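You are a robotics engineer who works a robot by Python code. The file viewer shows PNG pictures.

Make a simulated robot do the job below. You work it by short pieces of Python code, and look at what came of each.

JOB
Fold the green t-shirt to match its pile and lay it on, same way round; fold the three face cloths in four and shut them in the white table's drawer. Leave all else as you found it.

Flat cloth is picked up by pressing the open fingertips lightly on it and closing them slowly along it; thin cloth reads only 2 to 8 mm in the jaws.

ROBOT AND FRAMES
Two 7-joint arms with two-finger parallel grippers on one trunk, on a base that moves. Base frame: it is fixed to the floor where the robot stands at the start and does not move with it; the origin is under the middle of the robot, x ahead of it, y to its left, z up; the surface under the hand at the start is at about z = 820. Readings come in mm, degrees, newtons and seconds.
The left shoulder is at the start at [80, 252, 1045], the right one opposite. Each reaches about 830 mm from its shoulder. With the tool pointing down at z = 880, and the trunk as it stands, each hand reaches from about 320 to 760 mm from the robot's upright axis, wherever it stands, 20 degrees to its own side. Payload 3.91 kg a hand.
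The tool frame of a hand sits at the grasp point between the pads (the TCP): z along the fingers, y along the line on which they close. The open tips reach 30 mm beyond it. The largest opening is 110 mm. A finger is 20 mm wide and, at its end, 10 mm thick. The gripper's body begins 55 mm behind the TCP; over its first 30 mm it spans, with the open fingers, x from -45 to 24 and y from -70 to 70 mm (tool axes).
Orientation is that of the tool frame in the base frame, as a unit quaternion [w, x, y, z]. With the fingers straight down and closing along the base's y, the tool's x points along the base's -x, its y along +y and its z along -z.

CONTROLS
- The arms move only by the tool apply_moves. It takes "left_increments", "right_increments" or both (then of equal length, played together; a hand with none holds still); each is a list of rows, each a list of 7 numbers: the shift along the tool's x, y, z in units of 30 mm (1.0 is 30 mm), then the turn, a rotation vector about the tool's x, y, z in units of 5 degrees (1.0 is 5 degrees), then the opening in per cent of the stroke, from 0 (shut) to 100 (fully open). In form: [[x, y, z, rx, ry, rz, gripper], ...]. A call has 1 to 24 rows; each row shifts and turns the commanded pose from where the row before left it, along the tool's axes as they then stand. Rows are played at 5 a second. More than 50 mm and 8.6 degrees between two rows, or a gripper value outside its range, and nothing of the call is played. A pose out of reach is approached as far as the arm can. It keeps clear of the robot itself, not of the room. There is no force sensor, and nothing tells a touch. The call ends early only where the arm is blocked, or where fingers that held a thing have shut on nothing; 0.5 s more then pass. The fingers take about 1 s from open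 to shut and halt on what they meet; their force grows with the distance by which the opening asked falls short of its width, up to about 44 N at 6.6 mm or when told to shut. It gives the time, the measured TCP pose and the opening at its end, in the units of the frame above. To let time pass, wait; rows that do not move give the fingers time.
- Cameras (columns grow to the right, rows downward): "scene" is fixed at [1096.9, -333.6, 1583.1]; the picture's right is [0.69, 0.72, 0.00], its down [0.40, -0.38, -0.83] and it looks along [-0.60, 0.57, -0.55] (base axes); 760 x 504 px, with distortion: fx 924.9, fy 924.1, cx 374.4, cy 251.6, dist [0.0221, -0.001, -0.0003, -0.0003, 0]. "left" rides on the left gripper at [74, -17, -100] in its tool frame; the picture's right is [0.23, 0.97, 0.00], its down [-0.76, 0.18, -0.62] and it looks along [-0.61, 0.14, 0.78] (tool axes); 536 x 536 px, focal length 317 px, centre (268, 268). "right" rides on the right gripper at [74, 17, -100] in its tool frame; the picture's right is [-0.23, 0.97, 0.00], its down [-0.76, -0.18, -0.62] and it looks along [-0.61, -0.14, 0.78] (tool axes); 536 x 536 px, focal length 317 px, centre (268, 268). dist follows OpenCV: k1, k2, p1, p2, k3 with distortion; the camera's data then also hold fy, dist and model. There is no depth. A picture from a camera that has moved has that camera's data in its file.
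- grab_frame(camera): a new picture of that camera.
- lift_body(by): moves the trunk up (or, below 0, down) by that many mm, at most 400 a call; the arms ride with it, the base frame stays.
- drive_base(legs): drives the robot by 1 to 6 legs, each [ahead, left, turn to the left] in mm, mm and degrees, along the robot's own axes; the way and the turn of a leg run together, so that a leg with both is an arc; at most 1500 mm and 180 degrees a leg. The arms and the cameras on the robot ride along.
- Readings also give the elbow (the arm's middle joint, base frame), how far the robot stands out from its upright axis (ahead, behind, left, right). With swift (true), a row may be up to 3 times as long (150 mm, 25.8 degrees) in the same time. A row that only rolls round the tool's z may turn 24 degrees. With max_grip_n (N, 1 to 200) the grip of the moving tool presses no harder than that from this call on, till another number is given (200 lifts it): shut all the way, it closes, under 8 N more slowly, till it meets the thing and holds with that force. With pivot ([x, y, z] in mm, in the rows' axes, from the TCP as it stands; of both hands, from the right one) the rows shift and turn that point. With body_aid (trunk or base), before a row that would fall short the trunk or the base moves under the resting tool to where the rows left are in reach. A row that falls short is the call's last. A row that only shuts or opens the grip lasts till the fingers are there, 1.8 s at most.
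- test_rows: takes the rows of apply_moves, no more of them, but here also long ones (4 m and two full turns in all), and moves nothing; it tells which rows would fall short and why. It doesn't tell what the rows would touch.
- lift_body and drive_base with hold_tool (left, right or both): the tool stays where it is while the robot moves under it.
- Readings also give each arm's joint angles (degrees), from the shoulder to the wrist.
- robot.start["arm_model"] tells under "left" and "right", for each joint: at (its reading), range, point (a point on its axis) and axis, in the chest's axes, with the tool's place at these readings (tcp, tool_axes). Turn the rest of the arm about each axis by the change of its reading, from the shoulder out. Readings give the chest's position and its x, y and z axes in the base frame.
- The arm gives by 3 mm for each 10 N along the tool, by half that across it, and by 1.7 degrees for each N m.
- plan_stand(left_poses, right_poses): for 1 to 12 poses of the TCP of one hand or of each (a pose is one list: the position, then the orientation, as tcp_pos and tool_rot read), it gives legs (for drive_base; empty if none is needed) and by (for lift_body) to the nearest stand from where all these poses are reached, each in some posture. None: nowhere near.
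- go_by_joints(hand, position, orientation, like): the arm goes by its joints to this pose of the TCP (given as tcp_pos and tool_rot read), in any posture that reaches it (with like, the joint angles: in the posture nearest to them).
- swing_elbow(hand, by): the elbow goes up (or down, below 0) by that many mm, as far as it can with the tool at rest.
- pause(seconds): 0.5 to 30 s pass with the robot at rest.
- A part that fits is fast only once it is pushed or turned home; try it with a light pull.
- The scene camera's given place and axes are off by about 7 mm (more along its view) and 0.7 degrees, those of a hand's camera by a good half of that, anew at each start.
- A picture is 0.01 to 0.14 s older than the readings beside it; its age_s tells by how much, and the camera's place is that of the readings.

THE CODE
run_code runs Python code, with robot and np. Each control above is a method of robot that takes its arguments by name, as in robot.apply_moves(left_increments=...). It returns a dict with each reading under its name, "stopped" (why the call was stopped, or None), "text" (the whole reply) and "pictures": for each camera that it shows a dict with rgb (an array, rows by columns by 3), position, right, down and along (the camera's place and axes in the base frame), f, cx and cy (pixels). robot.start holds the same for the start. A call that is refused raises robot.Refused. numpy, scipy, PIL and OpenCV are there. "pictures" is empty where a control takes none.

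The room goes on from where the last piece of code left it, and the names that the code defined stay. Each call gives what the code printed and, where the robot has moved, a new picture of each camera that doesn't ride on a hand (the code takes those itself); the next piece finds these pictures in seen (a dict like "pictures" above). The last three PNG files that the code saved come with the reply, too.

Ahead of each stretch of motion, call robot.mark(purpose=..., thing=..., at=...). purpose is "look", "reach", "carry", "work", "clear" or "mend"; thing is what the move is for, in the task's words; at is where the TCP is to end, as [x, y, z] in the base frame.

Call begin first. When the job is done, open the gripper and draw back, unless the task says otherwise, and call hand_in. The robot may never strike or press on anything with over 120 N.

Request:
begin()

```text
The code runs in /workdir/runs/start0.
time: 0.0
left_tcp_pos: [321.8, 480.3, 1054.0]
left_tool_rot: [0.004, 0.002, 1.0, 0.0]
left_grip_width: 110.1
left_joint angles: [62.6, 123.7, -14.6, 116.9, 124.2, -91.9, 14.3]
left_elbow: [18.1, 533.0, 1215.0]
right_tcp_pos: [365.7, 46.3, 1018.9]
right_tool_rot: [0.0, 0.005, 1.0, 0.001]
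right_grip_width: 110.1
right_joint angles: [141.1, 5.8, -78.2, 103.4, -69.4, 98.4, -78.4]
right_elbow: [396.1, -256.0, 1153.0]
trunk travel left (down, up): [-307.0, 208.0]
robot x, y, heading: [-2.8, 1.5, -0.1]
stands out: [460.0, 320.0, 610.0, 320.0]
chest position: [63.0, 0.1, 1055.6]
chest axes: [[0.8361, 0.0, -0.5486], [0.0, 1.0, 0.0], [0.5486, 0.0, 0.8361]]
at 0 s; pictures: scene
```

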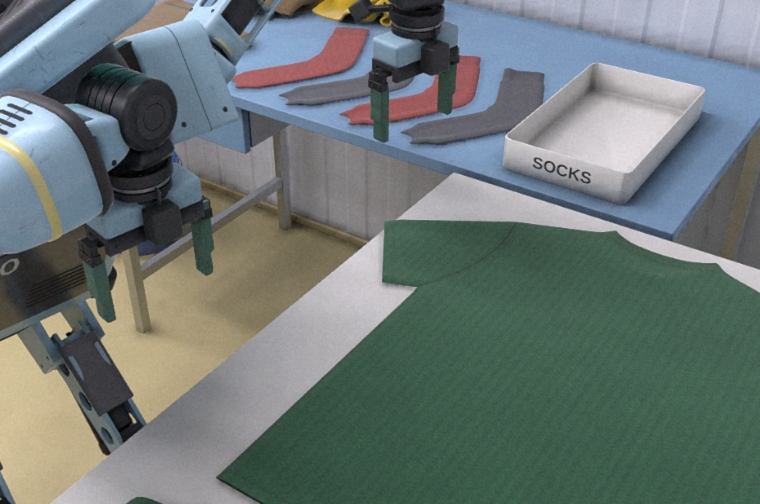

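```python
from PIL import Image
import cv2, json
def save(p,name): Image.fromarray(p['rgb']).save(name)
print(robot.start.keys())
for k,v in robot.start.items():
    if k not in('pictures','text'): print(k,v)
for c in ['left','right']:
    r=robot.grab_frame(camera=c)
    p=r['pictures'][c]
    print({k:v for k,v in p.items() if k!='rgb'})
    save(p,c+'.png')
print({k:v for k,v in robot.start['pictures']['scene'].items() if k!='rgb'})
```

```text
dict_keys(['stopped', 'text', 'time', 'left_tcp_pos', 'left_tool_rot', 'left_grip_width', 'left_joint angles', 'left_elbow', 'right_tcp_pos', 'right_tool_rot', 'right_grip_width', 'right_joint angles', 'right_elbow', 'trunk travel left (down, up)', 'robot x, y, heading', 'stands out', 'chest position', 'chest axes', 'pictures', 'arm_model'])
stopped None
time 0.0
left_tcp_pos [321.8, 480.3, 1054.0]
left_tool_rot [0.004, 0.002, 1.0, 0.0]
left_grip_width 110.1
left_joint angles [62.6, 123.7, -14.6, 116.9, 124.2, -91.9, 14.3]
left_elbow [18.1, 533.0, 1215.0]
right_tcp_pos [365.7, 46.3, 1018.9]
right_tool_rot [0.0, 0.005, 1.0, 0.001]
right_grip_width 110.1
right_joint angles [141.1, 5.8, -78.2, 103.4, -69.4, 98.4, -78.4]
right_elbow [396.1, -256.0, 1153.0]
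trunk travel left (down, up) [-307.0, 208.0]
robot x, y, heading [-2.8, 1.5, -0.1]
stands out [460.0, 320.0, 610.0, 320.0]
chest position [63.0, 0.1, 1055.6]
chest axes [[0.8361, 0.0, -0.5486], [0.0, 1.0, 0.0], [0.5486, 0.0, 0.8361]]
arm_model {'left': {'at': [62.6, 123.73, -14.63, 116.87, 124.17, -91.9, 14.3], 'range': [[-66.0, 170.0], [-23.0, 147.0], [-147.0, 147.0], [2.0, 144.0], [-164.0, 164.0], [-115.0, 115.0], [-172.0, 172.0]], 'point': [[20.0, 182.0, 0.0], [20.0, 252.0, 0.0], [-29.2, 335.0, 25.5], [-125.1, 533.0, 107.9], [-52.4, 532.5, 180.6], [111.8, 480.1, 298.5], [142.4, 480.1, 252.8]], 'axis': [[0.0, -1.0, 0.0], [0.4601, 0.0, 0.8878], [0.4929, -0.8317, -0.2555], [0.5982, 0.5372, -0.5946], [-0.7863, 0.2508, -0.5646], [-0.2084, -0.968, -0.1397], [-0.5552, -0.0005, 0.8317]], 'slides': [False, False, False, False, False, False, False], 'tcp': [217.3, 480.2, 140.5], 'tool_axes': [[-0.8317, 0.004, -0.5552], [0.0031, 1.0, 0.0026], [0.5552, 0.0005, -0.8317]]}, 'right': {'at': [141.13, 5.79, -78.22, 103.39, -69.37, 98.43, -78.41], 'range': [[-66.0, 170.0], [-23.0, 147.0], [-147.0, 147.0], [2.0, 144.0], [-164.0, 164.0], [-115.0, 115.0], [-172.0, 172.0]], 'point': [[20.0, -182.0, 0.0], [20.0, -252.0, 0.0], [82.3, -262.1, 77.3], [224.9, -256.3, 263.9], [218.9, -157.1, 289.9], [169.0, 45.7, 294.1], [199.2, 45.8, 248.1]], 'axis': [[0.0, -1.0, 0.0], [0.7786, 0.0, -0.6275], [0.6243, -0.1008, 0.7746], [-0.7751, -0.2031, 0.5983], [-0.2389, 0.9708, 0.02], [-0.8205, -0.1908, -0.5389], [0.5487, 0.0013, -0.836]], 'slides': [False, False, False, False, False, False, False], 'tcp': [273.3, 46.0, 135.3], 'tool_axes': [[-0.836, 0.0103, -0.5487], [0.0079, 0.9999, 0.0067], [0.5487, 0.0013, -0.836]]}}
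{'position': array([ 247.3,  463.5, 1153.3]), 'right': array([-0.2222,  0.9751, -0.001 ]), 'down': array([0.7569, 0.1731, 0.6302]), 'along': array([ 0.6146,  0.1392, -0.7764]), 'f': 317.2, 'cx': 268.0, 'cy': 268.0, 'age_s': 0.03}
{'position': array([ 291.3,   63.1, 1119. ]), 'right': array([0.2384, 0.9712, 0.0021]), 'down': array([ 0.7588, -0.1876,  0.6237]), 'along': array([ 0.6062, -0.1471, -0.7816]), 'f': 317.2, 'cx': 268.0, 'cy': 268.0, 'age_s': 0.047}
{'position': array([1096.9, -333.6, 1583.1]), 'right': array([0.6893, 0.7245, 0.    ]), 'down': array([ 0.4018, -0.3823, -0.8321]), 'along': array([-0.6028,  0.5736, -0.5546]), 'f': 924.9, 'cx': 374.4, 'cy': 251.6, 'fy': 924.1, 'dist': array([ 0.0221, -0.001 , -0.0003, -0.0003,  0.    ]), 'model': 'radial', 'age_s': 0.062}
at 0 s; pictures: left.png, right.png
```

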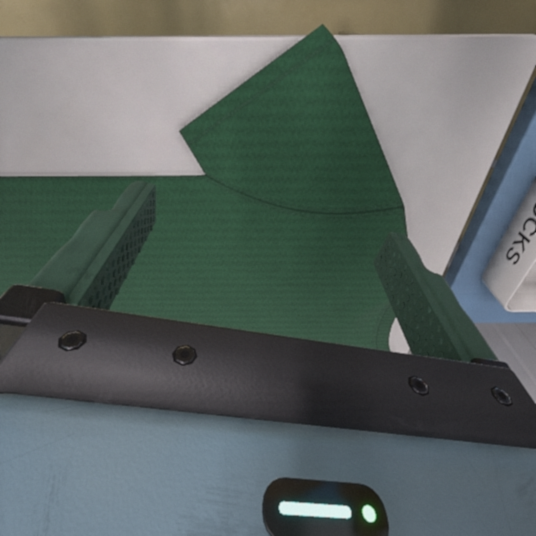

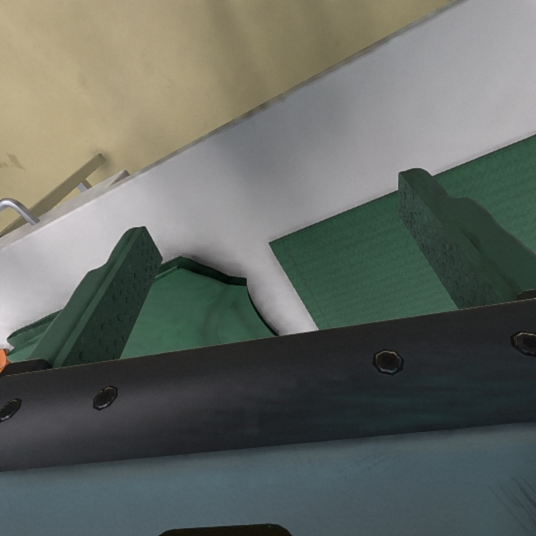

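```python
from scipy.spatial.transform import Rotation as Rot
def proj(p,P):
    P=np.asarray(P,float); d=P-p['position']
    x=d@p['right']; y=d@p['down']; z=d@p['along']
    xn=x/z; yn=y/z
    if 'dist' in p and p['dist'] is not None:
        k1,k2,p1,p2,k3=p['dist']; r2=xn*xn+yn*yn
        f=1+k1*r2+k2*r2**2+k3*r2**3
        xn,yn=xn*f+2*p1*xn*yn+p2*(r2+2*xn*xn), yn*f+p1*(r2+2*yn*yn)+2*p2*xn*yn
    return np.stack([p['f']*xn+p['cx'],p.get('fy',p['f'])*yn+p['cy']],-1),z
def ray(p,u,v):
    if 'dist' in p and p['dist'] is not None:
        K=np.array([[p['f'],0,p['cx']],[0,p.get('fy',p['f']),p['cy']],[0,0,1]])
        xn,yn=cv2.undistortPoints(np.array([[[u,v]]],float),K,np.array(p['dist']))[0,0]
    else: xn=(u-p['cx'])/p['f']; yn=(v-p['cy'])/p['f']
    d=xn*p['right']+yn*p['down']+p['along']
    return d/np.linalg.norm(d)
def hit(p,u,v,z=820):
    d=ray(p,u,v); return p['position']+d*(z-p['position'][2])/d[2]
def tri(*obs):
    A=np.zeros((3,3));b=np.zeros(3)
    for p,u,v in obs:
        d=ray(p,u,v);M=np.eye(3)-np.outer(d,d);A+=M;b+=M@p['position']
    X=np.linalg.solve(A,b)
    return X,[float(np.linalg.norm((np.eye(3)-np.outer(ray(p,u,v),ray(p,u,v)))@(X-p['position']))) for p,u,v in obs]
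def ortho(p,xr,yr,z=820,s=1.0,grid=100):
    xs=np.arange(xr[1],xr[0],-s); ys=np.arange(yr[1],yr[0],-s)
    X,Y=np.meshgrid(xs,ys,indexing='ij')
    P=np.stack([X,Y,np.full_like(X,z)],-1)
    uv,zz=proj(p,P); uv[zz<=1]=-1
    im=cv2.remap(p['rgb'],uv[...,0].astype(np.float32),uv[...,1].astype(np.float32),cv2.INTER_LINEAR)
    if grid:
        for x in range(int(np.ceil(xr[0]/grid))*grid,int(xr[1]),grid):
            r=int((xr[1]-x)/s); ov=im.copy(); cv2.line(ov,(0,r),(im.shape[1],r),(255,255,0),1); im=cv2.addWeighted(ov,.35,im,.65,0); cv2.putText(im,str(x),(2,r-2),0,.4,(255,0,0),1)
        for y in range(int(np.ceil(yr[0]/grid))*grid,int(yr[1]),grid):
            c=int((yr[1]-y)/s); ov=im.copy(); cv2.line(ov,(c,0),(c,im.shape[0]),(255,255,0),1); im=cv2.addWeighted(ov,.35,im,.65,0); cv2.putText(im,str(y),(c+2,12),0,.4,(255,0,0),1)
    return im
S0=robot.start['pictures']['scene']
L0=robot.grab_frame(camera='left')['pictures']['left']; R0=robot.grab_frame(camera='right')['pictures']['right']
for n,p in [('s',S0),('l',L0),('r',R0)]:
    Image.fromarray(ortho(p,(100.,1200.),(-600.,900.),s=1.5)).save('o_%s.png'%n)
print(tri((S0,218,478),(R0,270,243)))
print(tri((S0,385,221),(L0,323,25)))
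print(tri((S0,383,283),(L0,180,131)))
print(tri((S0,416,287),(L0,205,175)))
print(tri((S0,454,173),(L0,535,36)))
```

```text
(array([481.22606894,  20.24728952, 831.64933387]), [0.8870204686842595, 0.8870204686842587])
(array([244.2894382 , 504.34365617, 842.7868163 ]), [3.2116774214885715, 3.2116774214885377])
(array([350.87425083, 398.04366341, 834.65533527]), [3.8279193427649196, 3.827919342764879])
(array([388.9419618 , 425.33544019, 834.88723016]), [4.424623583360353, 4.424623583360401])
(array([218.58732874, 675.44195653, 847.14795101]), [5.583944528576816, 5.583944528576839])
at 0 s; pictures: o_s.png, o_l.png, o_r.png
```

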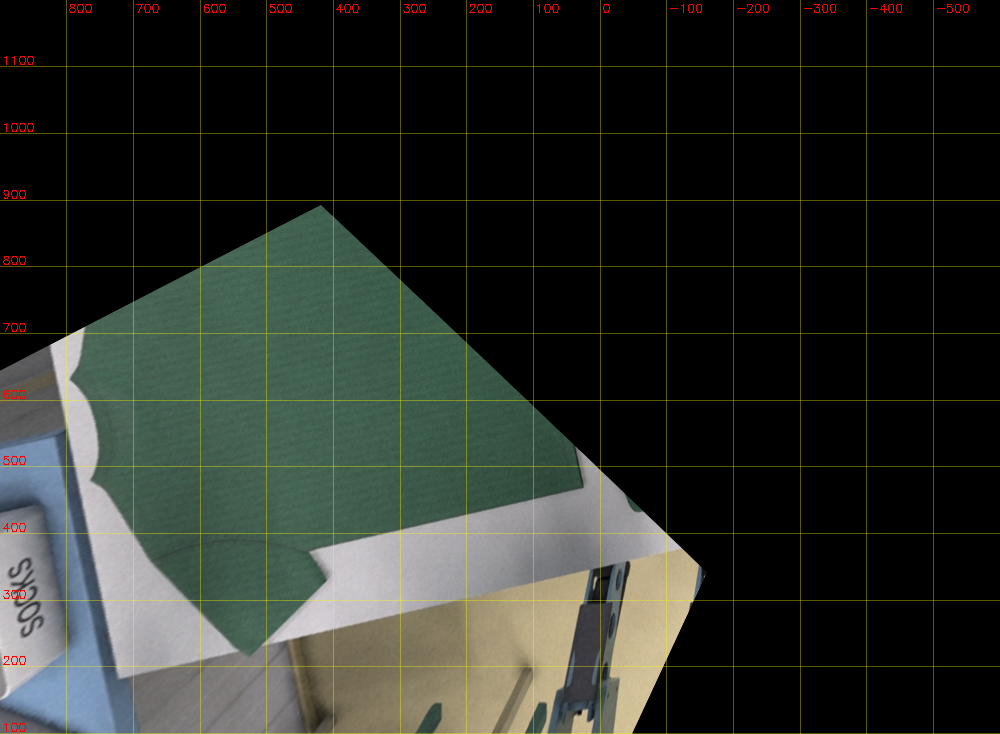

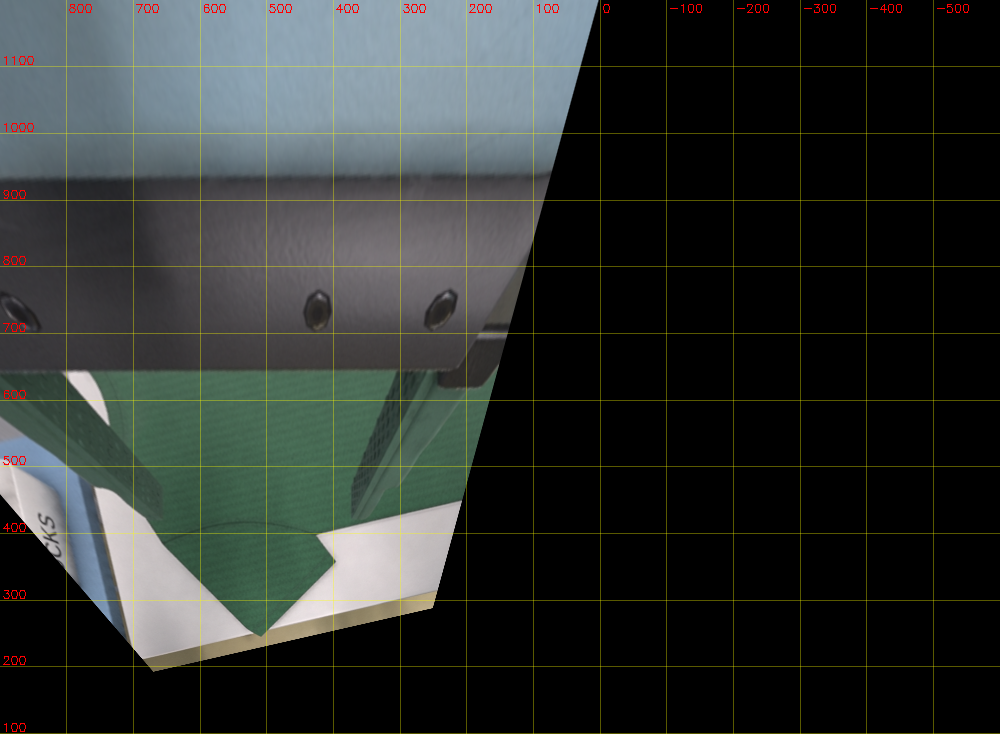

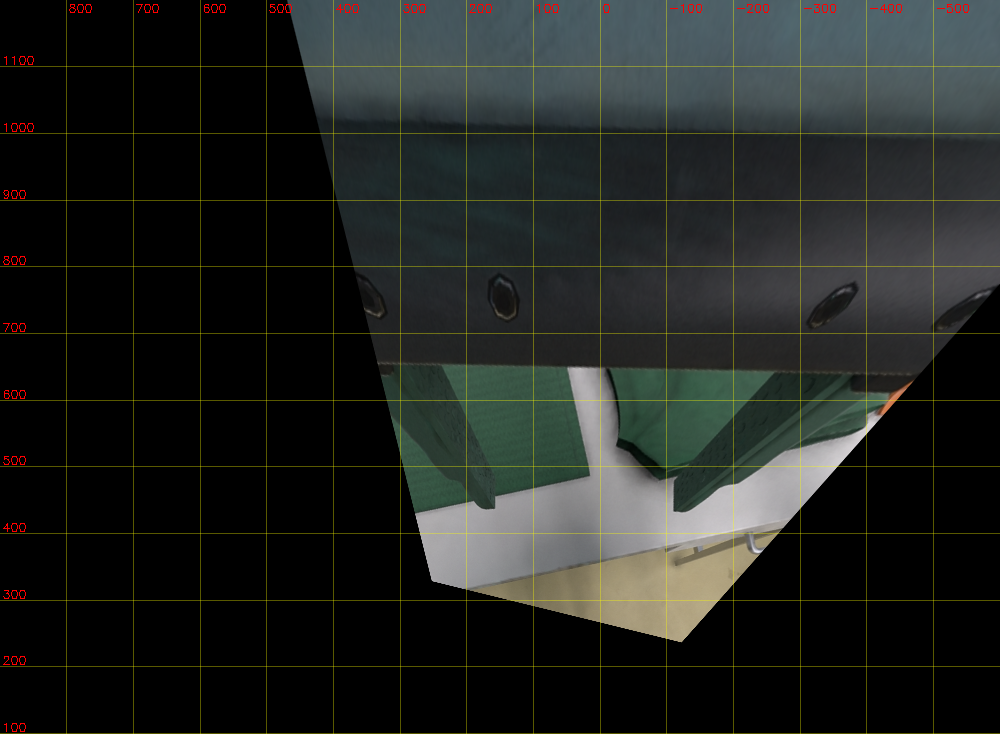

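```python
from scipy.spatial.transform import Slerp
RD=np.diag([-1.,1,-1])
def ori(yaw=0,pitch=0,roll=0):
    # yaw about base z; pitch: fingers lean ahead; roll: fingers lean to the left (after yaw)
    return Rot.from_euler('z',yaw,degrees=True).as_matrix()@Rot.from_euler('y',-pitch,degrees=True).as_matrix()@Rot.from_euler('x',roll,degrees=True).as_matrix()@RD
def q2R(q): return Rot.from_quat([q[1],q[2],q[3],q[0]]).as_matrix()
def R2q(R):
    q=Rot.from_matrix(R).as_quat(); return [float(q[3]),float(q[0]),float(q[1]),float(q[2])]
ST={'r':robot.start}
GR={'left':100.,'right':100.}
CMD={}
def upd(r,sync=('left','right')):
    ST['r']=r
    for h in sync: CMD[h]=(np.array(r[h+'_tcp_pos'],float),q2R(r[h+'_tool_rot']))
    return r
upd(robot.start)
def show(r=None):
    r=r or ST['r']
    print('t',r['time'],'stopped',r['stopped'],'base',r['robot x, y, heading'],'trunk',r['trunk travel left (down, up)'])
    for h in('left','right'):
        R=q2R(r[h+'_tool_rot'])
        print(' ',h,r[h+'_tcp_pos'],'z',R[:,2].round(2),'y',R[:,1].round(2),'grip',r[h+'_grip_width'],'J',r[h+'_joint angles'],'elb',r[h+'_elbow'])
def nrows(a,b,step,ang):
    d=np.linalg.norm(b[0]-a[0]); t=np.degrees(Rot.from_matrix(a[1].T@b[1]).magnitude())
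    return max(1,int(np.ceil(d/step-1e-6)),int(np.ceil(t/ang-1e-6)))
def interp(a,b,n):
    rv=Rot.from_matrix(a[1].T@b[1]).as_rotvec()
    return [(a[0]+(b[0]-a[0])*k/n,a[1]@Rot.from_rotvec(rv*k/n).as_matrix(),a[2]+(b[2]-a[2])*k/n) for k in range(1,n+1)]
def fill(cur,w):
    return (cur[0] if w[0] is None else np.array(w[0],float), cur[1] if w[1] is None else w[1], cur[2] if w[2] is None else float(w[2]))
def plan(left=None,right=None,step=45,ang=8):
    # left/right: equal-length lists of waypoints (pos,R,grip[,n rows]); None keeps
    W={h:w for h,w in(('left',left),('right',right)) if w is not None}
    cur={h:(CMD[h][0],CMD[h][1],GR[h]) for h in W}; out={h:[] for h in W}
    for i in range(len(list(W.values())[0])):
        tg={h:fill(cur[h],W[h][i]) for h in W}
        n=max(max(nrows(cur[h],tg[h],step,ang),W[h][i][3] if len(W[h][i])>3 else 1) for h in W)
        for h in W: out[h]+=interp(cur[h],tg[h],n); cur[h]=tg[h]
    return out
def torows(h,poses,start=None):
    p,R=start or CMD[h]; rows=[]
    for q,Q,g in poses:
        rows.append([float(x) for x in list(R.T@(q-p)/30)+list(np.degrees(Rot.from_matrix(R.T@Q).as_rotvec())/5)+[min(100,max(0,g))]]); p,R=q,Q
    return rows
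def test(pl):
    kw={}
    for h in pl:
        ps=pl[h]
        if len(ps)>24:
            idx=np.unique(np.linspace(0,len(ps)-1,24).round().astype(int)); ps=[ps[i] for i in idx]
        kw[h+'_increments']=torows(h,ps)
    r=robot.test_rows(**kw); print(r['text']); return r
def play(pl,**kw):
    n=len(list(pl.values())[0]); k=int(np.ceil(n/24)); m=int(np.ceil(n/k))
    for i in range(0,n,m):
        a={h+'_increments':torows(h,pl[h][i:i+m]) for h in pl}
        r=robot.apply_moves(**a,**kw); ST['r']=r
        for h in pl:
            e=pl[h][i:i+m][-1]; CMD[h]=(e[0],e[1]); GR[h]=e[2]
        if r['stopped']:
            print('STOPPED',r['stopped']); print(r['text']); upd(r,list(pl)); break
    for h in pl:
        print(h,'err',(np.array(r[h+'_tcp_pos'])-CMD[h][0]).round(1),'ang',round(np.degrees(Rot.from_matrix(q2R(r[h+'_tool_rot']).T@CMD[h][1]).magnitude()),1),'grip',r[h+'_grip_width'])
    return r
def cam(c,name=None):
    p=robot.grab_frame(camera=c)['pictures'][c]
    if name: save(p,name)
    return p
pl=plan(left=[((430,400,1280),ori(13,10),100)],right=[((430,-230,1280),ori(13,10),100)])
print(len(pl['left'])); r=test(pl)
```

```text
9
right hand would fall short: row 1, 2, 3, 4, 5, 6, 7, 8, 9 (row 1: the arm would meet the robot's body; short by 24.0 mm and 1.0 degrees; another posture of the arm reaches the last pose; with body_aid the robot looks for a place from which the rows are in reach)
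at 0 s; pictures: scene
```

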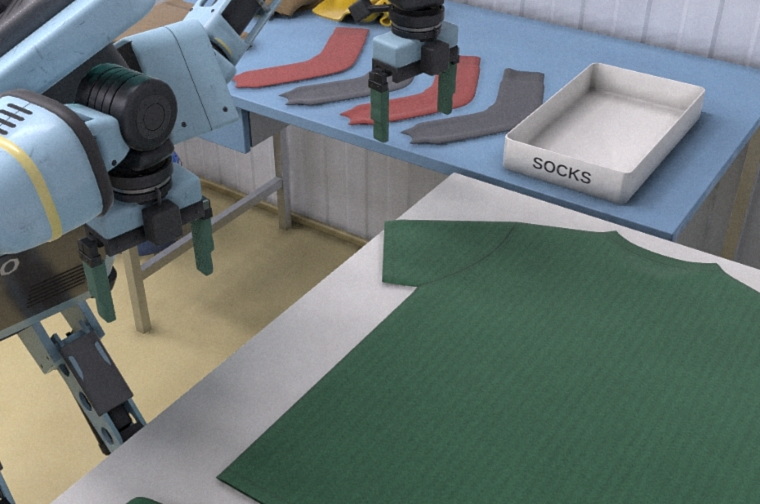

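```python
for wp in [[((450,-80,1050),ori(5,5),100),((480,-250,1230),ori(13,15),100)],
           [((470,-250,1200),ori(13,15),100)],
           [((480,-100,1030),ori(5,5),100),((450,-300,1250),ori(0,15),100)],
           [((450,-150,1030),ori(0,5),100),((430,-350,1250),ori(0,15),100)]]:
    pl=plan(right=wp); print(len(pl['right'])); r=test(pl)
print(r.keys())
```

```text
10
every row is in reach
9
right hand would fall short: row 1, 2, 3, 4, 5, 6, 7, 8, 9 (row 1: the arm would meet the robot's body; short by 16.0 mm and 1.0 degrees; another posture of the arm reaches the last pose; with body_aid the robot looks for a place from which the rows are in reach)
12
right hand would fall short: row 12 (row 12: joint 1, 6 at its end (1 is at the shoulder); short by 28.0 mm and 1.0 degrees; another posture of the arm reaches the last pose; with body_aid the robot looks for a place from which the rows are in reach)
12
right hand would fall short: row 11, 12 (row 11: joint 1, 6 at its end (1 is at the shoulder); short by 18.0 mm and 0.0 degrees; another posture of the arm reaches the last pose; with body_aid the robot looks for a place from which the rows are in reach)
dict_keys(['stopped', 'text', 'right hand would fall short', 'pictures'])
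at 0 s; pictures: scene
```

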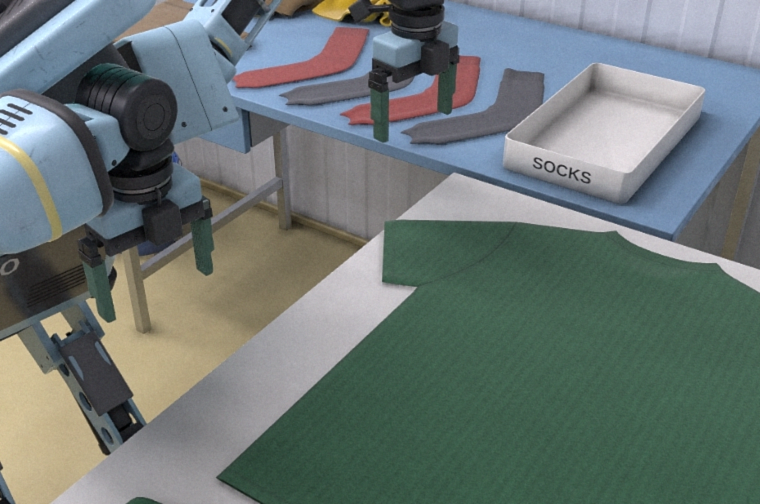

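```python
pl=plan(left=[((380,450,1120),ori(5,5),100),((470,400,1230),ori(13,13),100)],right=[((450,-80,1050),ori(5,5),100),((480,-250,1230),ori(13,13),100)])
t=test(pl)
if 'every row' in t['text']:
    robot.mark(purpose='look',thing='green t-shirt, its pile and the face cloths',at=[480,-250,1230])
    r=play(pl); show()
    L1=cam('left','left.png'); R1=cam('right','right.png')
```

```text
every row is in reach
left err [-0.1 -0.3 -0.1] ang 0.1 grip 110.1
right err [-0.8 -0.6  0.7] ang 0.2 grip 110.1
t 2.5 stopped None base [-2.8, 1.5, -0.1] trunk [-307.0, 208.0]
  left [469.9, 399.7, 1229.9] z [ 0.22  0.05 -0.97] y [-0.23  0.97  0.  ] grip 110.1 J [23.0, 139.0, 32.3, 80.5, 131.0, -97.1, 29.4] elb [152.1, 458.0, 1298.1]
  right [479.2, -250.6, 1230.7] z [ 0.22  0.05 -0.97] y [-0.23  0.97  0.  ] grip 110.1 J [164.4, 40.9, -82.5, 84.1, -67.1, 115.0, -142.1] elb [281.0, -447.2, 1226.0]
at 2 s; pictures: scene, left.png, right.png
```

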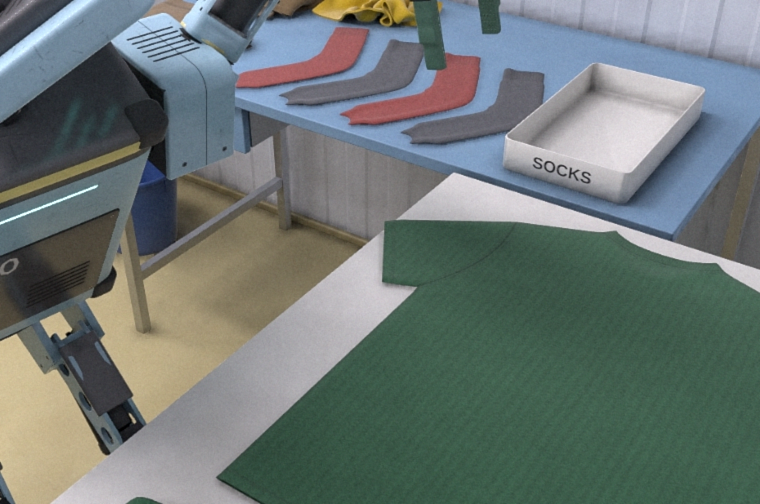

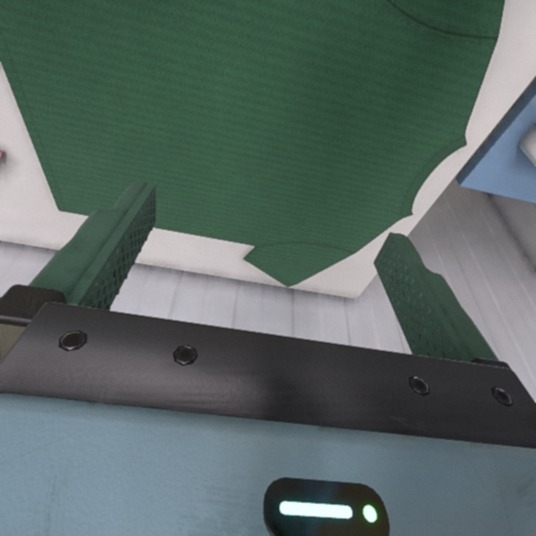

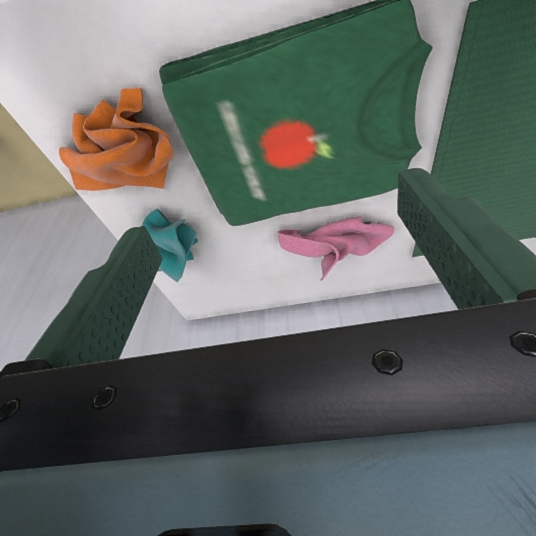

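```python
TH=12.8
RT=Rot.from_euler('z',TH,degrees=True).as_matrix()
def W(a,b,z): return RT@np.array([a,b,z],float)
def T(P): return np.asarray(P,float)@RT
def pT(p):
    q=dict(p)
    for k in('position','right','down','along'): q[k]=T(p[k])
    return q
def oT(p,ar,br,z=822,s=1.0,grid=100,name=None):
    im=ortho(pT(p),[float(x) for x in ar],[float(x) for x in br],z,s,grid)
    if name: Image.fromarray(im).save(name)
    return im
oT(L1,(250,1250),(-300,800),name='o_l.png'); oT(R1,(250,1250),(-950,150),name='o_r.png')
Image.fromarray(cv2.resize(R1['rgb'][0:340],None,fx=2.5,fy=2.5,interpolation=cv2.INTER_CUBIC)).save('z.png')
```

```text
at 2 s; pictures: o_l.png, o_r.png, z.png
```

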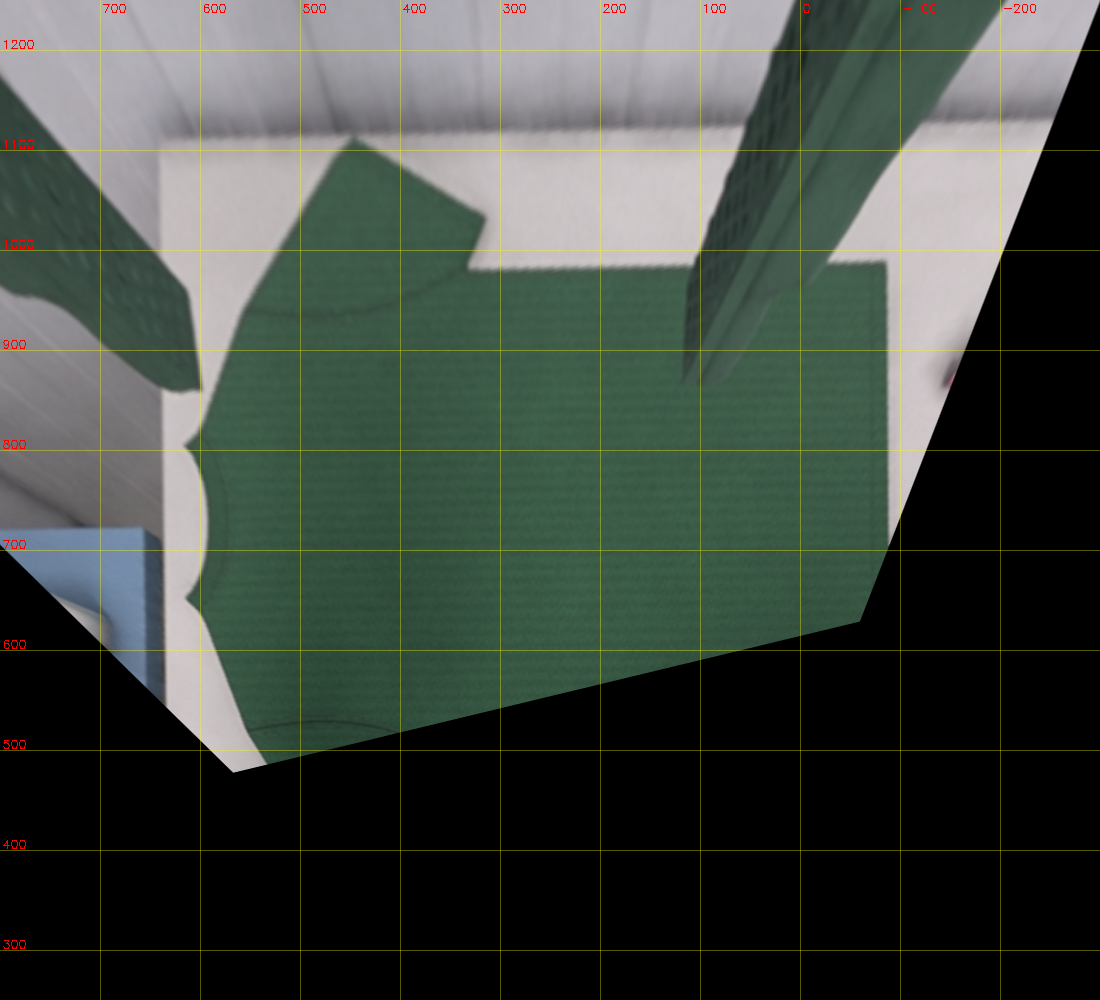

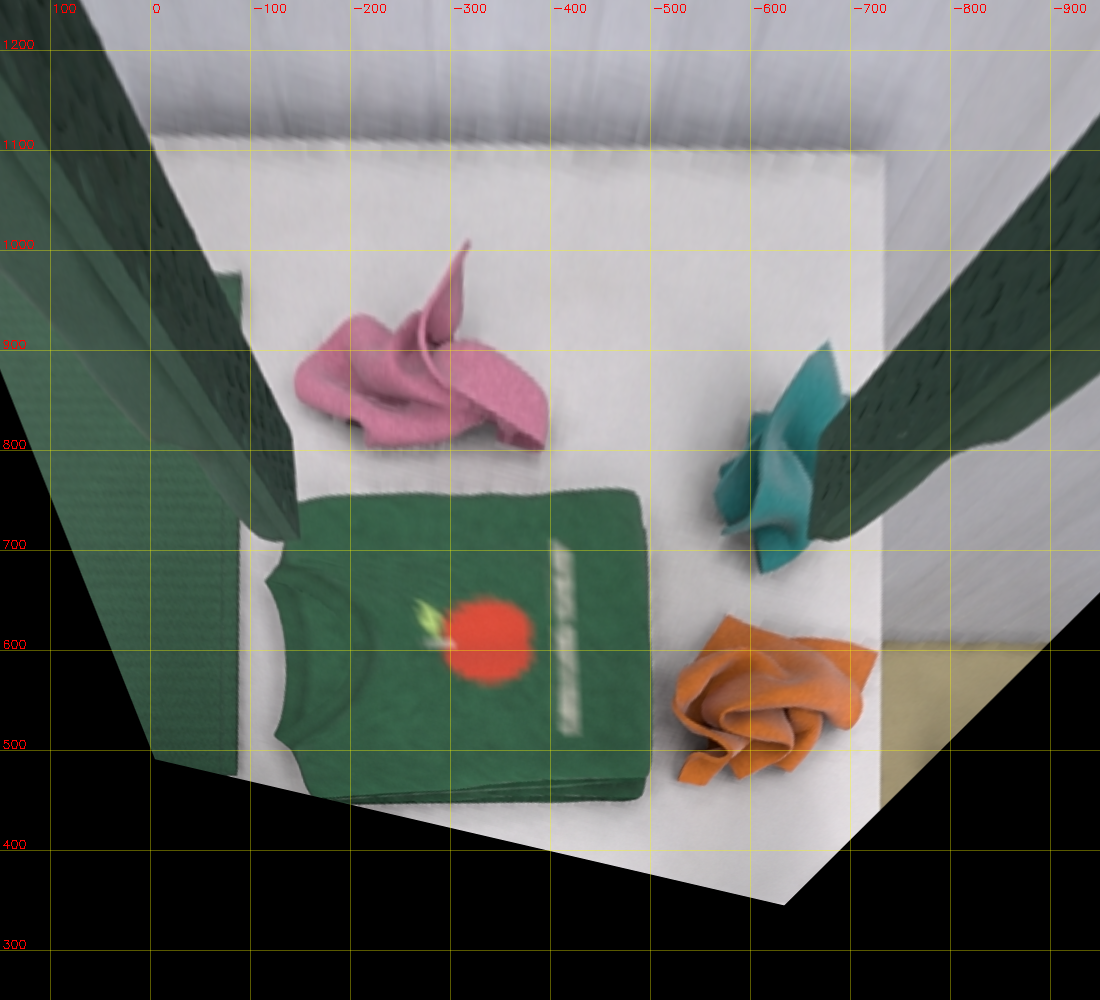

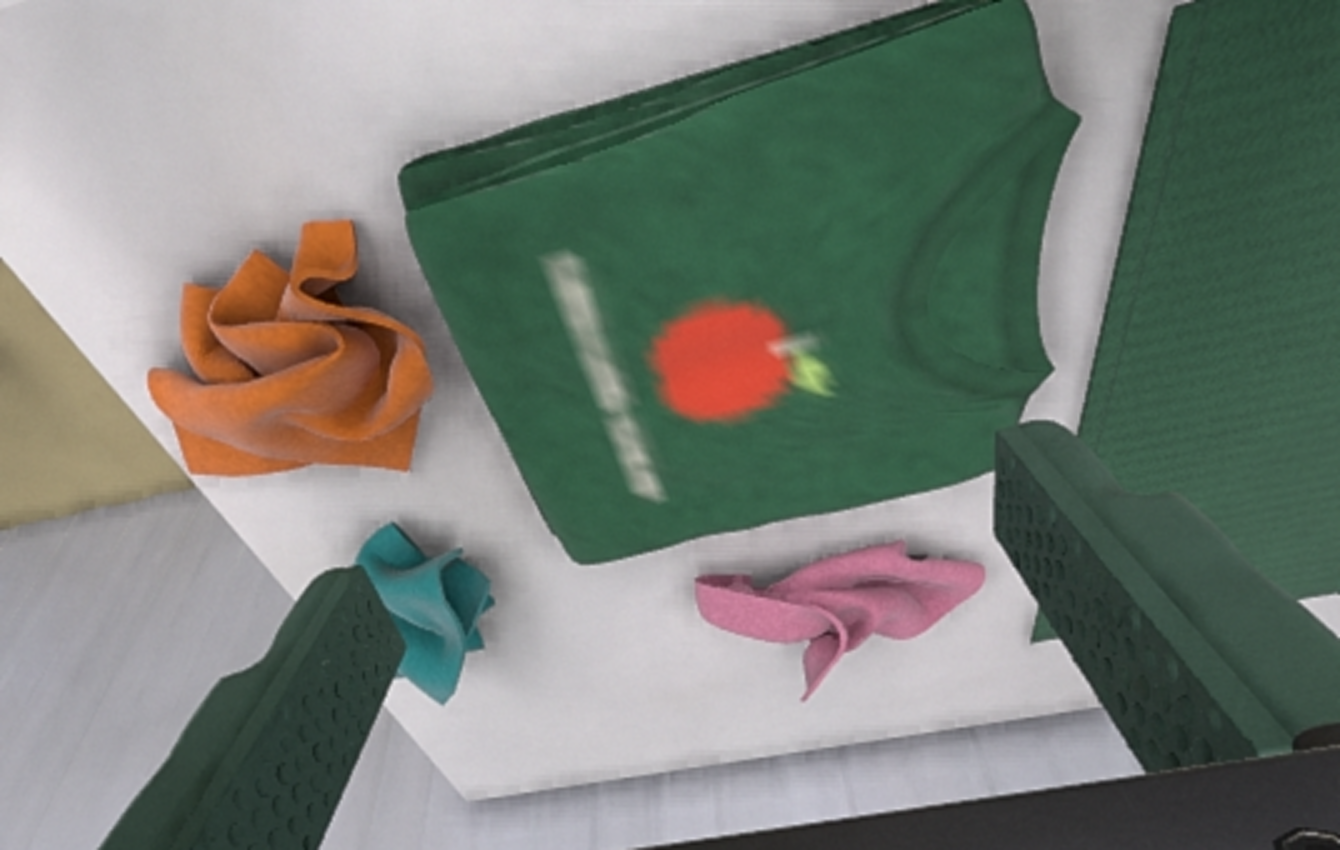

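```python
def pose(a,b,z,yaw=0,pitch=0,roll=0): return [float(x) for x in W(a,b,z)]+R2q(ori(TH+yaw,pitch,roll))
for a in (850,900,975,1050):
  for pitch in (0,20,35):
    r=robot.plan_stand(left_poses=[pose(a,480,850,0,pitch)],right_poses=[pose(a,-20,850,0,pitch)])
    print(a,pitch,r['text'].replace('\n',' | '))
Image.fromarray(cv2.resize(R0['rgb'][100:400,0:400],None,fx=3,fy=3,interpolation=cv2.INTER_CUBIC)).save('z0.png')
oT(R0,(250,750),(-600,200),name='o_r.png',s=.7)
oT(L0,(250,750),(100,700),name='o_l.png',s=.7)
```

```text
850 0 legs: [[225.0, 225.0, 0.0], [0.0, 0.0, 15.0]] | by: 0.0
850 20 legs: [[225.0, 150.0, 0.0], [0.0, 0.0, 15.0]] | by: 0.0
850 35 legs: [[225.0, 150.0, 0.0]] | by: 0.0
900 0 legs: [[225.0, 225.0, 0.0], [0.0, 0.0, 15.0]] | by: 0.0
900 20 legs: [[225.0, 225.0, 0.0], [0.0, 0.0, 15.0]] | by: 0.0
900 35 legs: [[225.0, 150.0, 0.0], [0.0, 0.0, 15.0]] | by: 0.0
975 0 legs: None | by: None
975 20 legs: [[225.0, 225.0, 0.0], [0.0, 0.0, 15.0]] | by: 0.0
975 35 legs: [[225.0, 225.0, 0.0], [0.0, 0.0, 15.0]] | by: 0.0
1050 0 legs: None | by: None
1050 20 legs: None | by: None
1050 35 legs: [[225.0, 225.0, 0.0], [0.0, 0.0, 15.0]] | by: 0.0
at 2 s; pictures: scene, z0.png, o_r.png, o_l.png
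```

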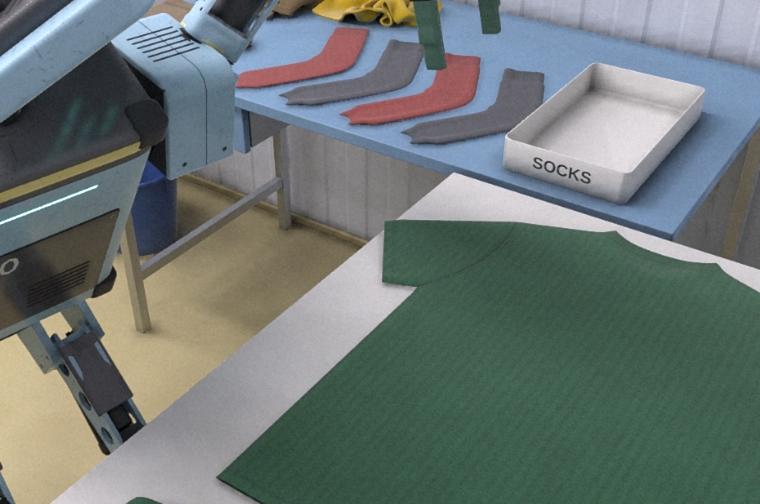

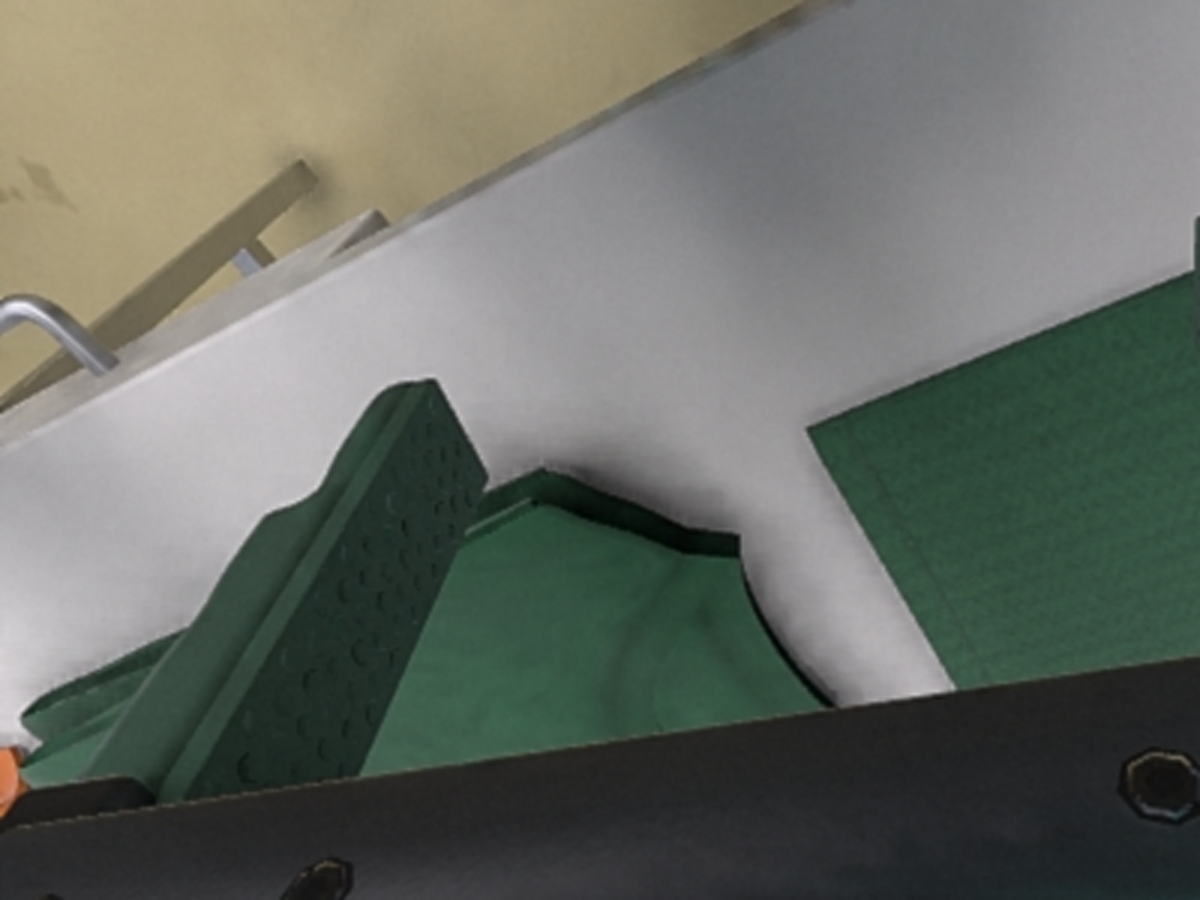

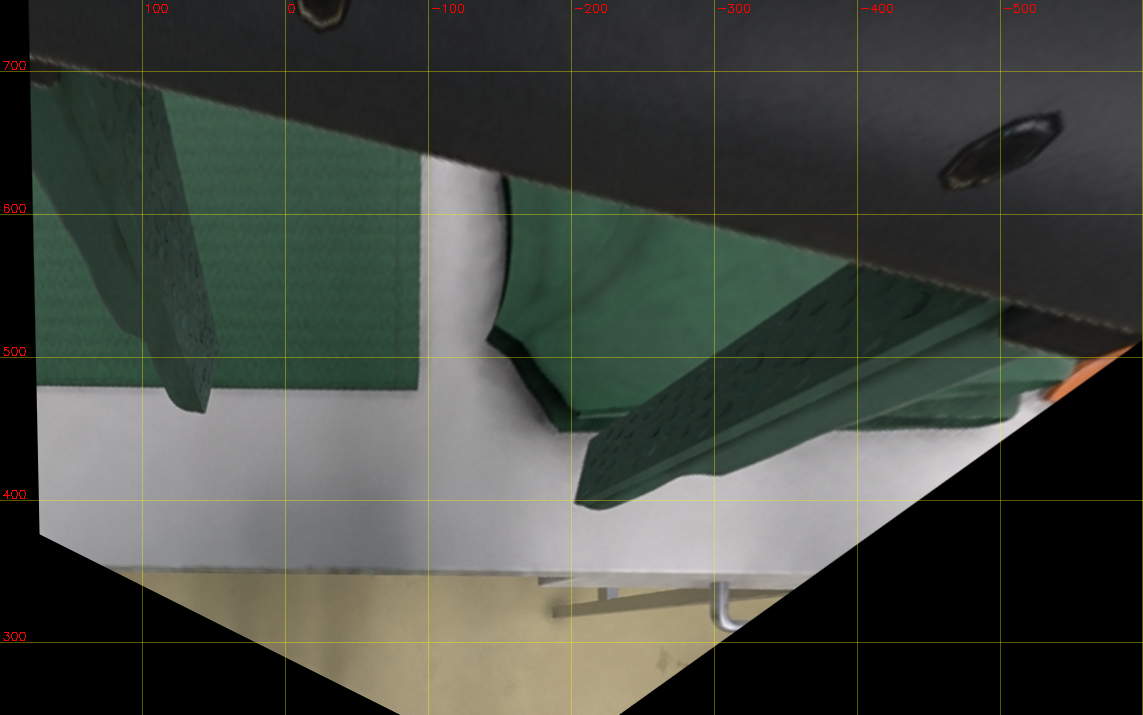

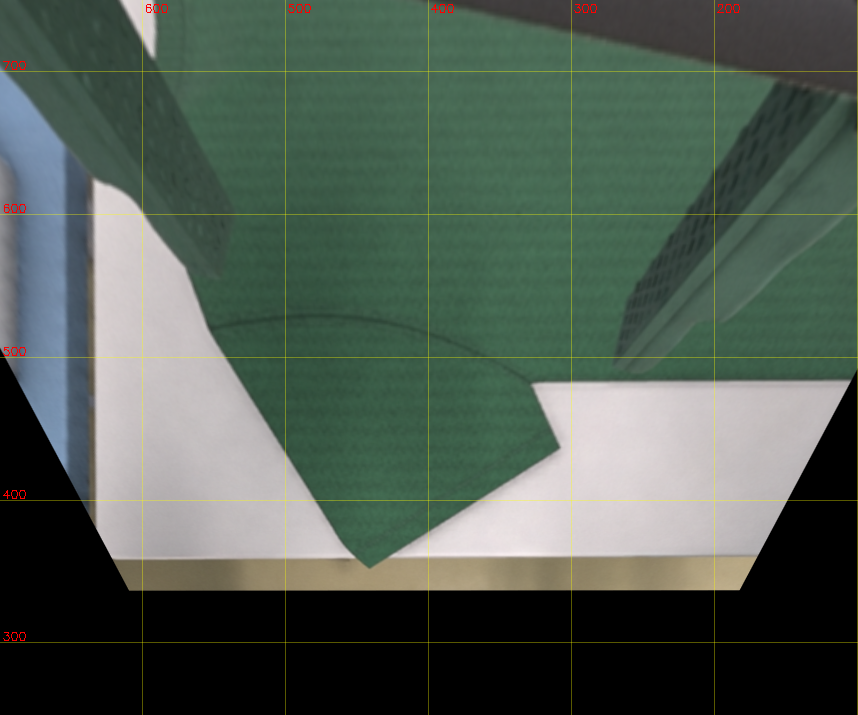

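```python
def tT(*o):
    X,e=tri(*o); return T(X).round(1),np.round(e,1)
def hT(p,u,v,z=822): return T(hit(p,u,v,z)).round(1)
print('collar tip',tT((R0,740/3,100+555/3),(R1,1080/2.5,118/2.5)))
print('hem corner near',tT((R0,807/3,100+429/3),(R1,1174/2.5,7/2.5)))
print('hem corner far',tT((L1,58,210),(R1,1032/2.5,641/2.5)))
print('collar',tT((L1,466,144),(S0,615,232)),tT((L1,412,214),(S0,717,264)))
print('seam',tT((L1,497,38),(L0,403,208)))
for z in (822,835,850):
    print(z,[hT(R1,u/2.5,v/2.5,z)[:2].tolist() for u,v in[(408,215),(580,563),(1080,118),(1053,370),(1025,0),(990,470),(400,175)]])
print(hT(R0,102,159,0))
for a in (800,850,880,910,930,950,960,970):
    r=robot.plan_stand(left_poses=[pose(a,520,850)],right_poses=[pose(a,0,850)])
    print(a,r['text'].replace('\n',' | '), None if not r['legs'] else T(r['legs'][0][:2]+[0]).round())
```

```text
collar tip (array([ 505.6, -133.7,  844.9]), array([0.2, 0.2]))
hem corner near (array([473.7, -89.3, 829.2]), array([0.4, 0.4]))
hem corner far (array([986.1, -86. , 819.1]), array([3.9, 3.9]))
collar (array([646.7, 605.2, 837.1]), array([1.7, 1.7])) (array([797.8, 609. , 833.7]), array([2., 2.]))
seam (array([519.2, 551. , 827.3]), array([0.7, 0.7]))
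822 [[475.2, -495.1], [758.4, -482.9], [515.2, -123.7], [670.6, -114.4], [455.7, -159.9], [748.2, -149.6], [455.5, -489.8]]
835 [[471.0, -490.8], [746.7, -479.0], [509.9, -129.3], [661.2, -120.3], [452.0, -164.5], [736.8, -154.5], [451.8, -485.7]]
850 [[466.1, -485.9], [733.1, -474.4], [503.8, -135.7], [650.3, -127.0], [447.7, -169.8], [723.5, -160.1], [447.5, -480.9]]
[ 392.6 -704.6    0. ]
800 legs: [[225.0, 150.0, 0.0], [0.0, 0.0, 15.0]] | by: 0.0 [253.  96.   0.]
850 legs: [[225.0, 225.0, 0.0], [0.0, 0.0, 15.0]] | by: 0.0 [269. 170.   0.]
880 legs: [[225.0, 225.0, 0.0], [0.0, 0.0, 15.0]] | by: 0.0 [269. 170.   0.]
910 legs: [[225.0, 225.0, 0.0], [0.0, 0.0, 15.0]] | by: 0.0 [269. 170.   0.]
930 legs: [[225.0, 225.0, 0.0], [0.0, 0.0, 15.0]] | by: 0.0 [269. 170.   0.]
950 legs: None | by: None None
960 legs: None | by: None None
970 legs: None | by: None None
at 2 s; pictures: scene
```

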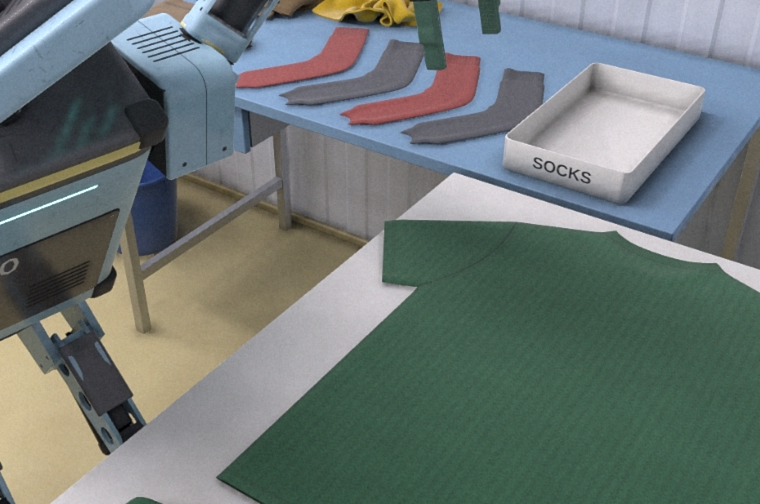

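```python
AM=robot.start['arm_model']
def chest(r=None):
    r=r or ST['r']; return np.array(r['chest position']),np.array(r['chest axes']).T
def fk(h,q,ch=None,full=False):
    m=AM[h]; R=np.eye(3); t=np.zeros(3); pts=[];axs=[]
    for i in range(7):
        ax=np.array(m['axis'][i]); ax/=np.linalg.norm(ax); p=np.array(m['point'][i])
        pts.append(R@p+t); axs.append(R@ax)
        Ri=Rot.from_rotvec(ax*np.radians(q[i]-m['at'][i])).as_matrix()
        t=R@(p-Ri@p)+t; R=R@Ri
    cp,cR=ch or chest()
    P=cR@(R@np.array(m['tcp'])+t)+cp; Q=cR@R@np.array(m['tool_axes']).T
    if full: return P,Q,[cR@x+cp for x in pts],[cR@x for x in axs]
    return P,Q
for h in('left','right'):
    P,Q,pts,_=fk(h,ST['r'][h+'_joint angles'],full=True); print(P.round(1),ST['r'][h+'_tcp_pos'],np.round(pts,0).tolist())
def chest_at(a,b,yaw=0,dz=0):
    c0=np.array([65.8,-1.4,1055.6+dz]); R0_=np.array(robot.start['chest axes']).T
    Rz=Rot.from_euler('z',TH+yaw,degrees=True).as_matrix()
    return W(a,b,0)+Rz@c0,Rz@R0_
def ik(h,P,Q,q0,ch=None,it=60,center=0.02):
    rg=np.array(AM[h]['range']); q=np.array(q0,float); mid=rg.mean(1); hw=(rg[:,1]-rg[:,0])/2
    for k in range(it):
        p,R,pts,axs=fk(h,q,ch,True)
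        e=np.r_[(P-p)/300,Rot.from_matrix(Q@R.T).as_rotvec()]
        J=np.array([np.r_[np.cross(axs[i],p-pts[i])/300,axs[i]] for i in range(7)]).T
        x=(q-mid)/hw; w=np.ones(7); 
        for _ in range(3):
            Jw=J*w; Ji=Jw.T@np.linalg.inv(Jw@Jw.T+1e-3*np.eye(6))
            dq=w*(Ji@e)+(w*((np.eye(7)-Ji@Jw)@(-center*5*x**5)) if k<it-10 else 0)
            bad=((q+np.degrees(dq)>rg[:,1])|(q+np.degrees(dq)<rg[:,0]))&(w>0)
            if not bad.any(): break
            w[bad]=0
        n=np.abs(dq).max()
        if n>.2: dq*=.2/n
        q=np.clip(q+np.degrees(dq),rg[:,0],rg[:,1])
    p,R=fk(h,q,ch)
    return q,np.linalg.norm(P-p),np.degrees(Rot.from_matrix(Q@R.T).magnitude())
def oT_(yaw=0,pitch=0,roll=0): return ori(TH+yaw,pitch,roll)
def O(yaw=0,lean=0,ldir=0):
    # table frame: tool yawed by yaw, then fingers leaned by `lean` deg toward the direction ldir (0 = into the table, 90 = left)
    ax=np.array([np.sin(np.radians(TH+ldir)),-np.cos(np.radians(TH+ldir)),0])
    return Rot.from_rotvec(ax*np.radians(lean)).as_matrix()@ori(TH+yaw)
def chain(h,ps,ch,q0=None,verbose=True):
    q=np.array(q0 if q0 is not None else ST['r'][h+'_joint angles']); 
    cur=fk(h,q,ch)+(0,)
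    for P,Q in ps:
        for p,R,_ in interp(cur,(P,Q,0),nrows(cur,(P,Q,0),80,20)): q,e,a=ik(h,p,R,q,ch,it=20)
        cur=(P,Q,0)
        if verbose: print(h,T(P).round(),q.round(),round(e,1),round(a,1),'elb',T(fk(h,q,ch,True)[2][3]).round())
    return q
ch=chest_at(-70,150)
for y in(-90,90):
    chain('right',[(W(495,-65,853),O(y)),(W(325,-65,870),O(y)),(W(424,-65,960),O(y)),(W(530,-65,865),O(y,-30))],ch)
for y in(-58,122):
    chain('left',[(W(405,400,853),O(y)),(W(235,400,870),O(y)),(W(424,400,1040),O(-90 if y<0 else 90)),(W(615,400,865),O(-122 if y<0 else 58,-30))],ch)
```

```text
[ 469.6  400.1 1230. ] [469.9, 399.7, 1229.9] [[79.0, 182.0, 1045.0], [79.0, 252.0, 1045.0], [93.0, 317.0, 1119.0], [151.0, 458.0, 1298.0], [239.0, 451.0, 1349.0], [428.0, 391.0, 1415.0], [440.0, 393.0, 1362.0]]
[ 479.5 -250.8 1230.1] [479.2, -250.6, 1230.7] [[79.0, -182.0, 1045.0], [79.0, -252.0, 1045.0], [136.0, -317.0, 1094.0], [281.0, -447.0, 1226.0], [342.0, -403.0, 1295.0], [438.0, -261.0, 1415.0], [450.0, -258.0, 1362.0]]
right [495. -65. 853.] [128.  40. -96.  93. -87.  86. -37.] 0.0 0.0 elb [ 287. -293. 1062.]
right [325. -65. 870.] [128.  55. -92. 132. -87.  89. -13.] 0.0 0.0 elb [ 228. -358. 1062.]
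right [424. -65. 960.] [137.  46. -89. 108. -78.  98. -27.] 0.0 0.0 elb [ 259. -321. 1104.]
right [530. -65. 865.] [ 126.   18. -102.   45.  -66.  111.  -61.] 0.0 0.0 elb [ 338. -177. 1055.]
right [495. -65. 853.] [ 122.   42.  -71.  122.  -84.  105. -168.] 166.9 22.1 elb [ 280. -303. 1049.]
right [325. -65. 870.] [ 112.   45.  -76.  141.  -94.  105. -168.] 56.5 9.9 elb [ 265. -318. 1001.]
right [424. -65. 960.] [ 112.   39.  -76.  129. -100.  107. -168.] 133.6 17.9 elb [ 285. -291.  997.]
right [530. -65. 865.] [ 123.   32.  -77.  102.  -78.  108. -168.] 160.0 35.9 elb [ 310. -256. 1052.]
left [405. 400. 853.] [-25. 133.  49. 116. 103. -67.   0.] 0.0 0.0 elb [ 230.  628. 1157.]
left [235. 400. 870.] [-16. 122.  48. 139. 104. -73.  13.] 40.4 4.8 elb [ 176.  670. 1157.]
left [ 424.  400. 1040.] [-12. 135.  62. 102. 121. -90. -41.] 0.0 0.0 elb [ 204.  616. 1214.]
left [615. 400. 865.] [ -43.  147.   81.   65.  112. -104.  -88.] 124.6 16.1 elb [ 300.  557. 1112.]
left [405. 400. 853.] [-12. 136.  29. 110. 123. -55. 155.] 36.1 9.5 elb [ 210.  619. 1202.]
left [235. 400. 870.] [ 12. 136.   9. 133. 129. -50. 155.] 68.5 12.3 elb [ 129.  627. 1261.]
left [ 424.  400. 1040.] [ -4. 139.  50. 102. 127. -83. 135.] 0.0 0.0 elb [ 189.  599. 1247.]
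left [615. 400. 865.] [ -43.  147.   81.   65.  112. -104.   92.] 124.7 16.1 elb [ 300.  557. 1112.]
at 2 s; pictures: none, as the robot has not moved
```

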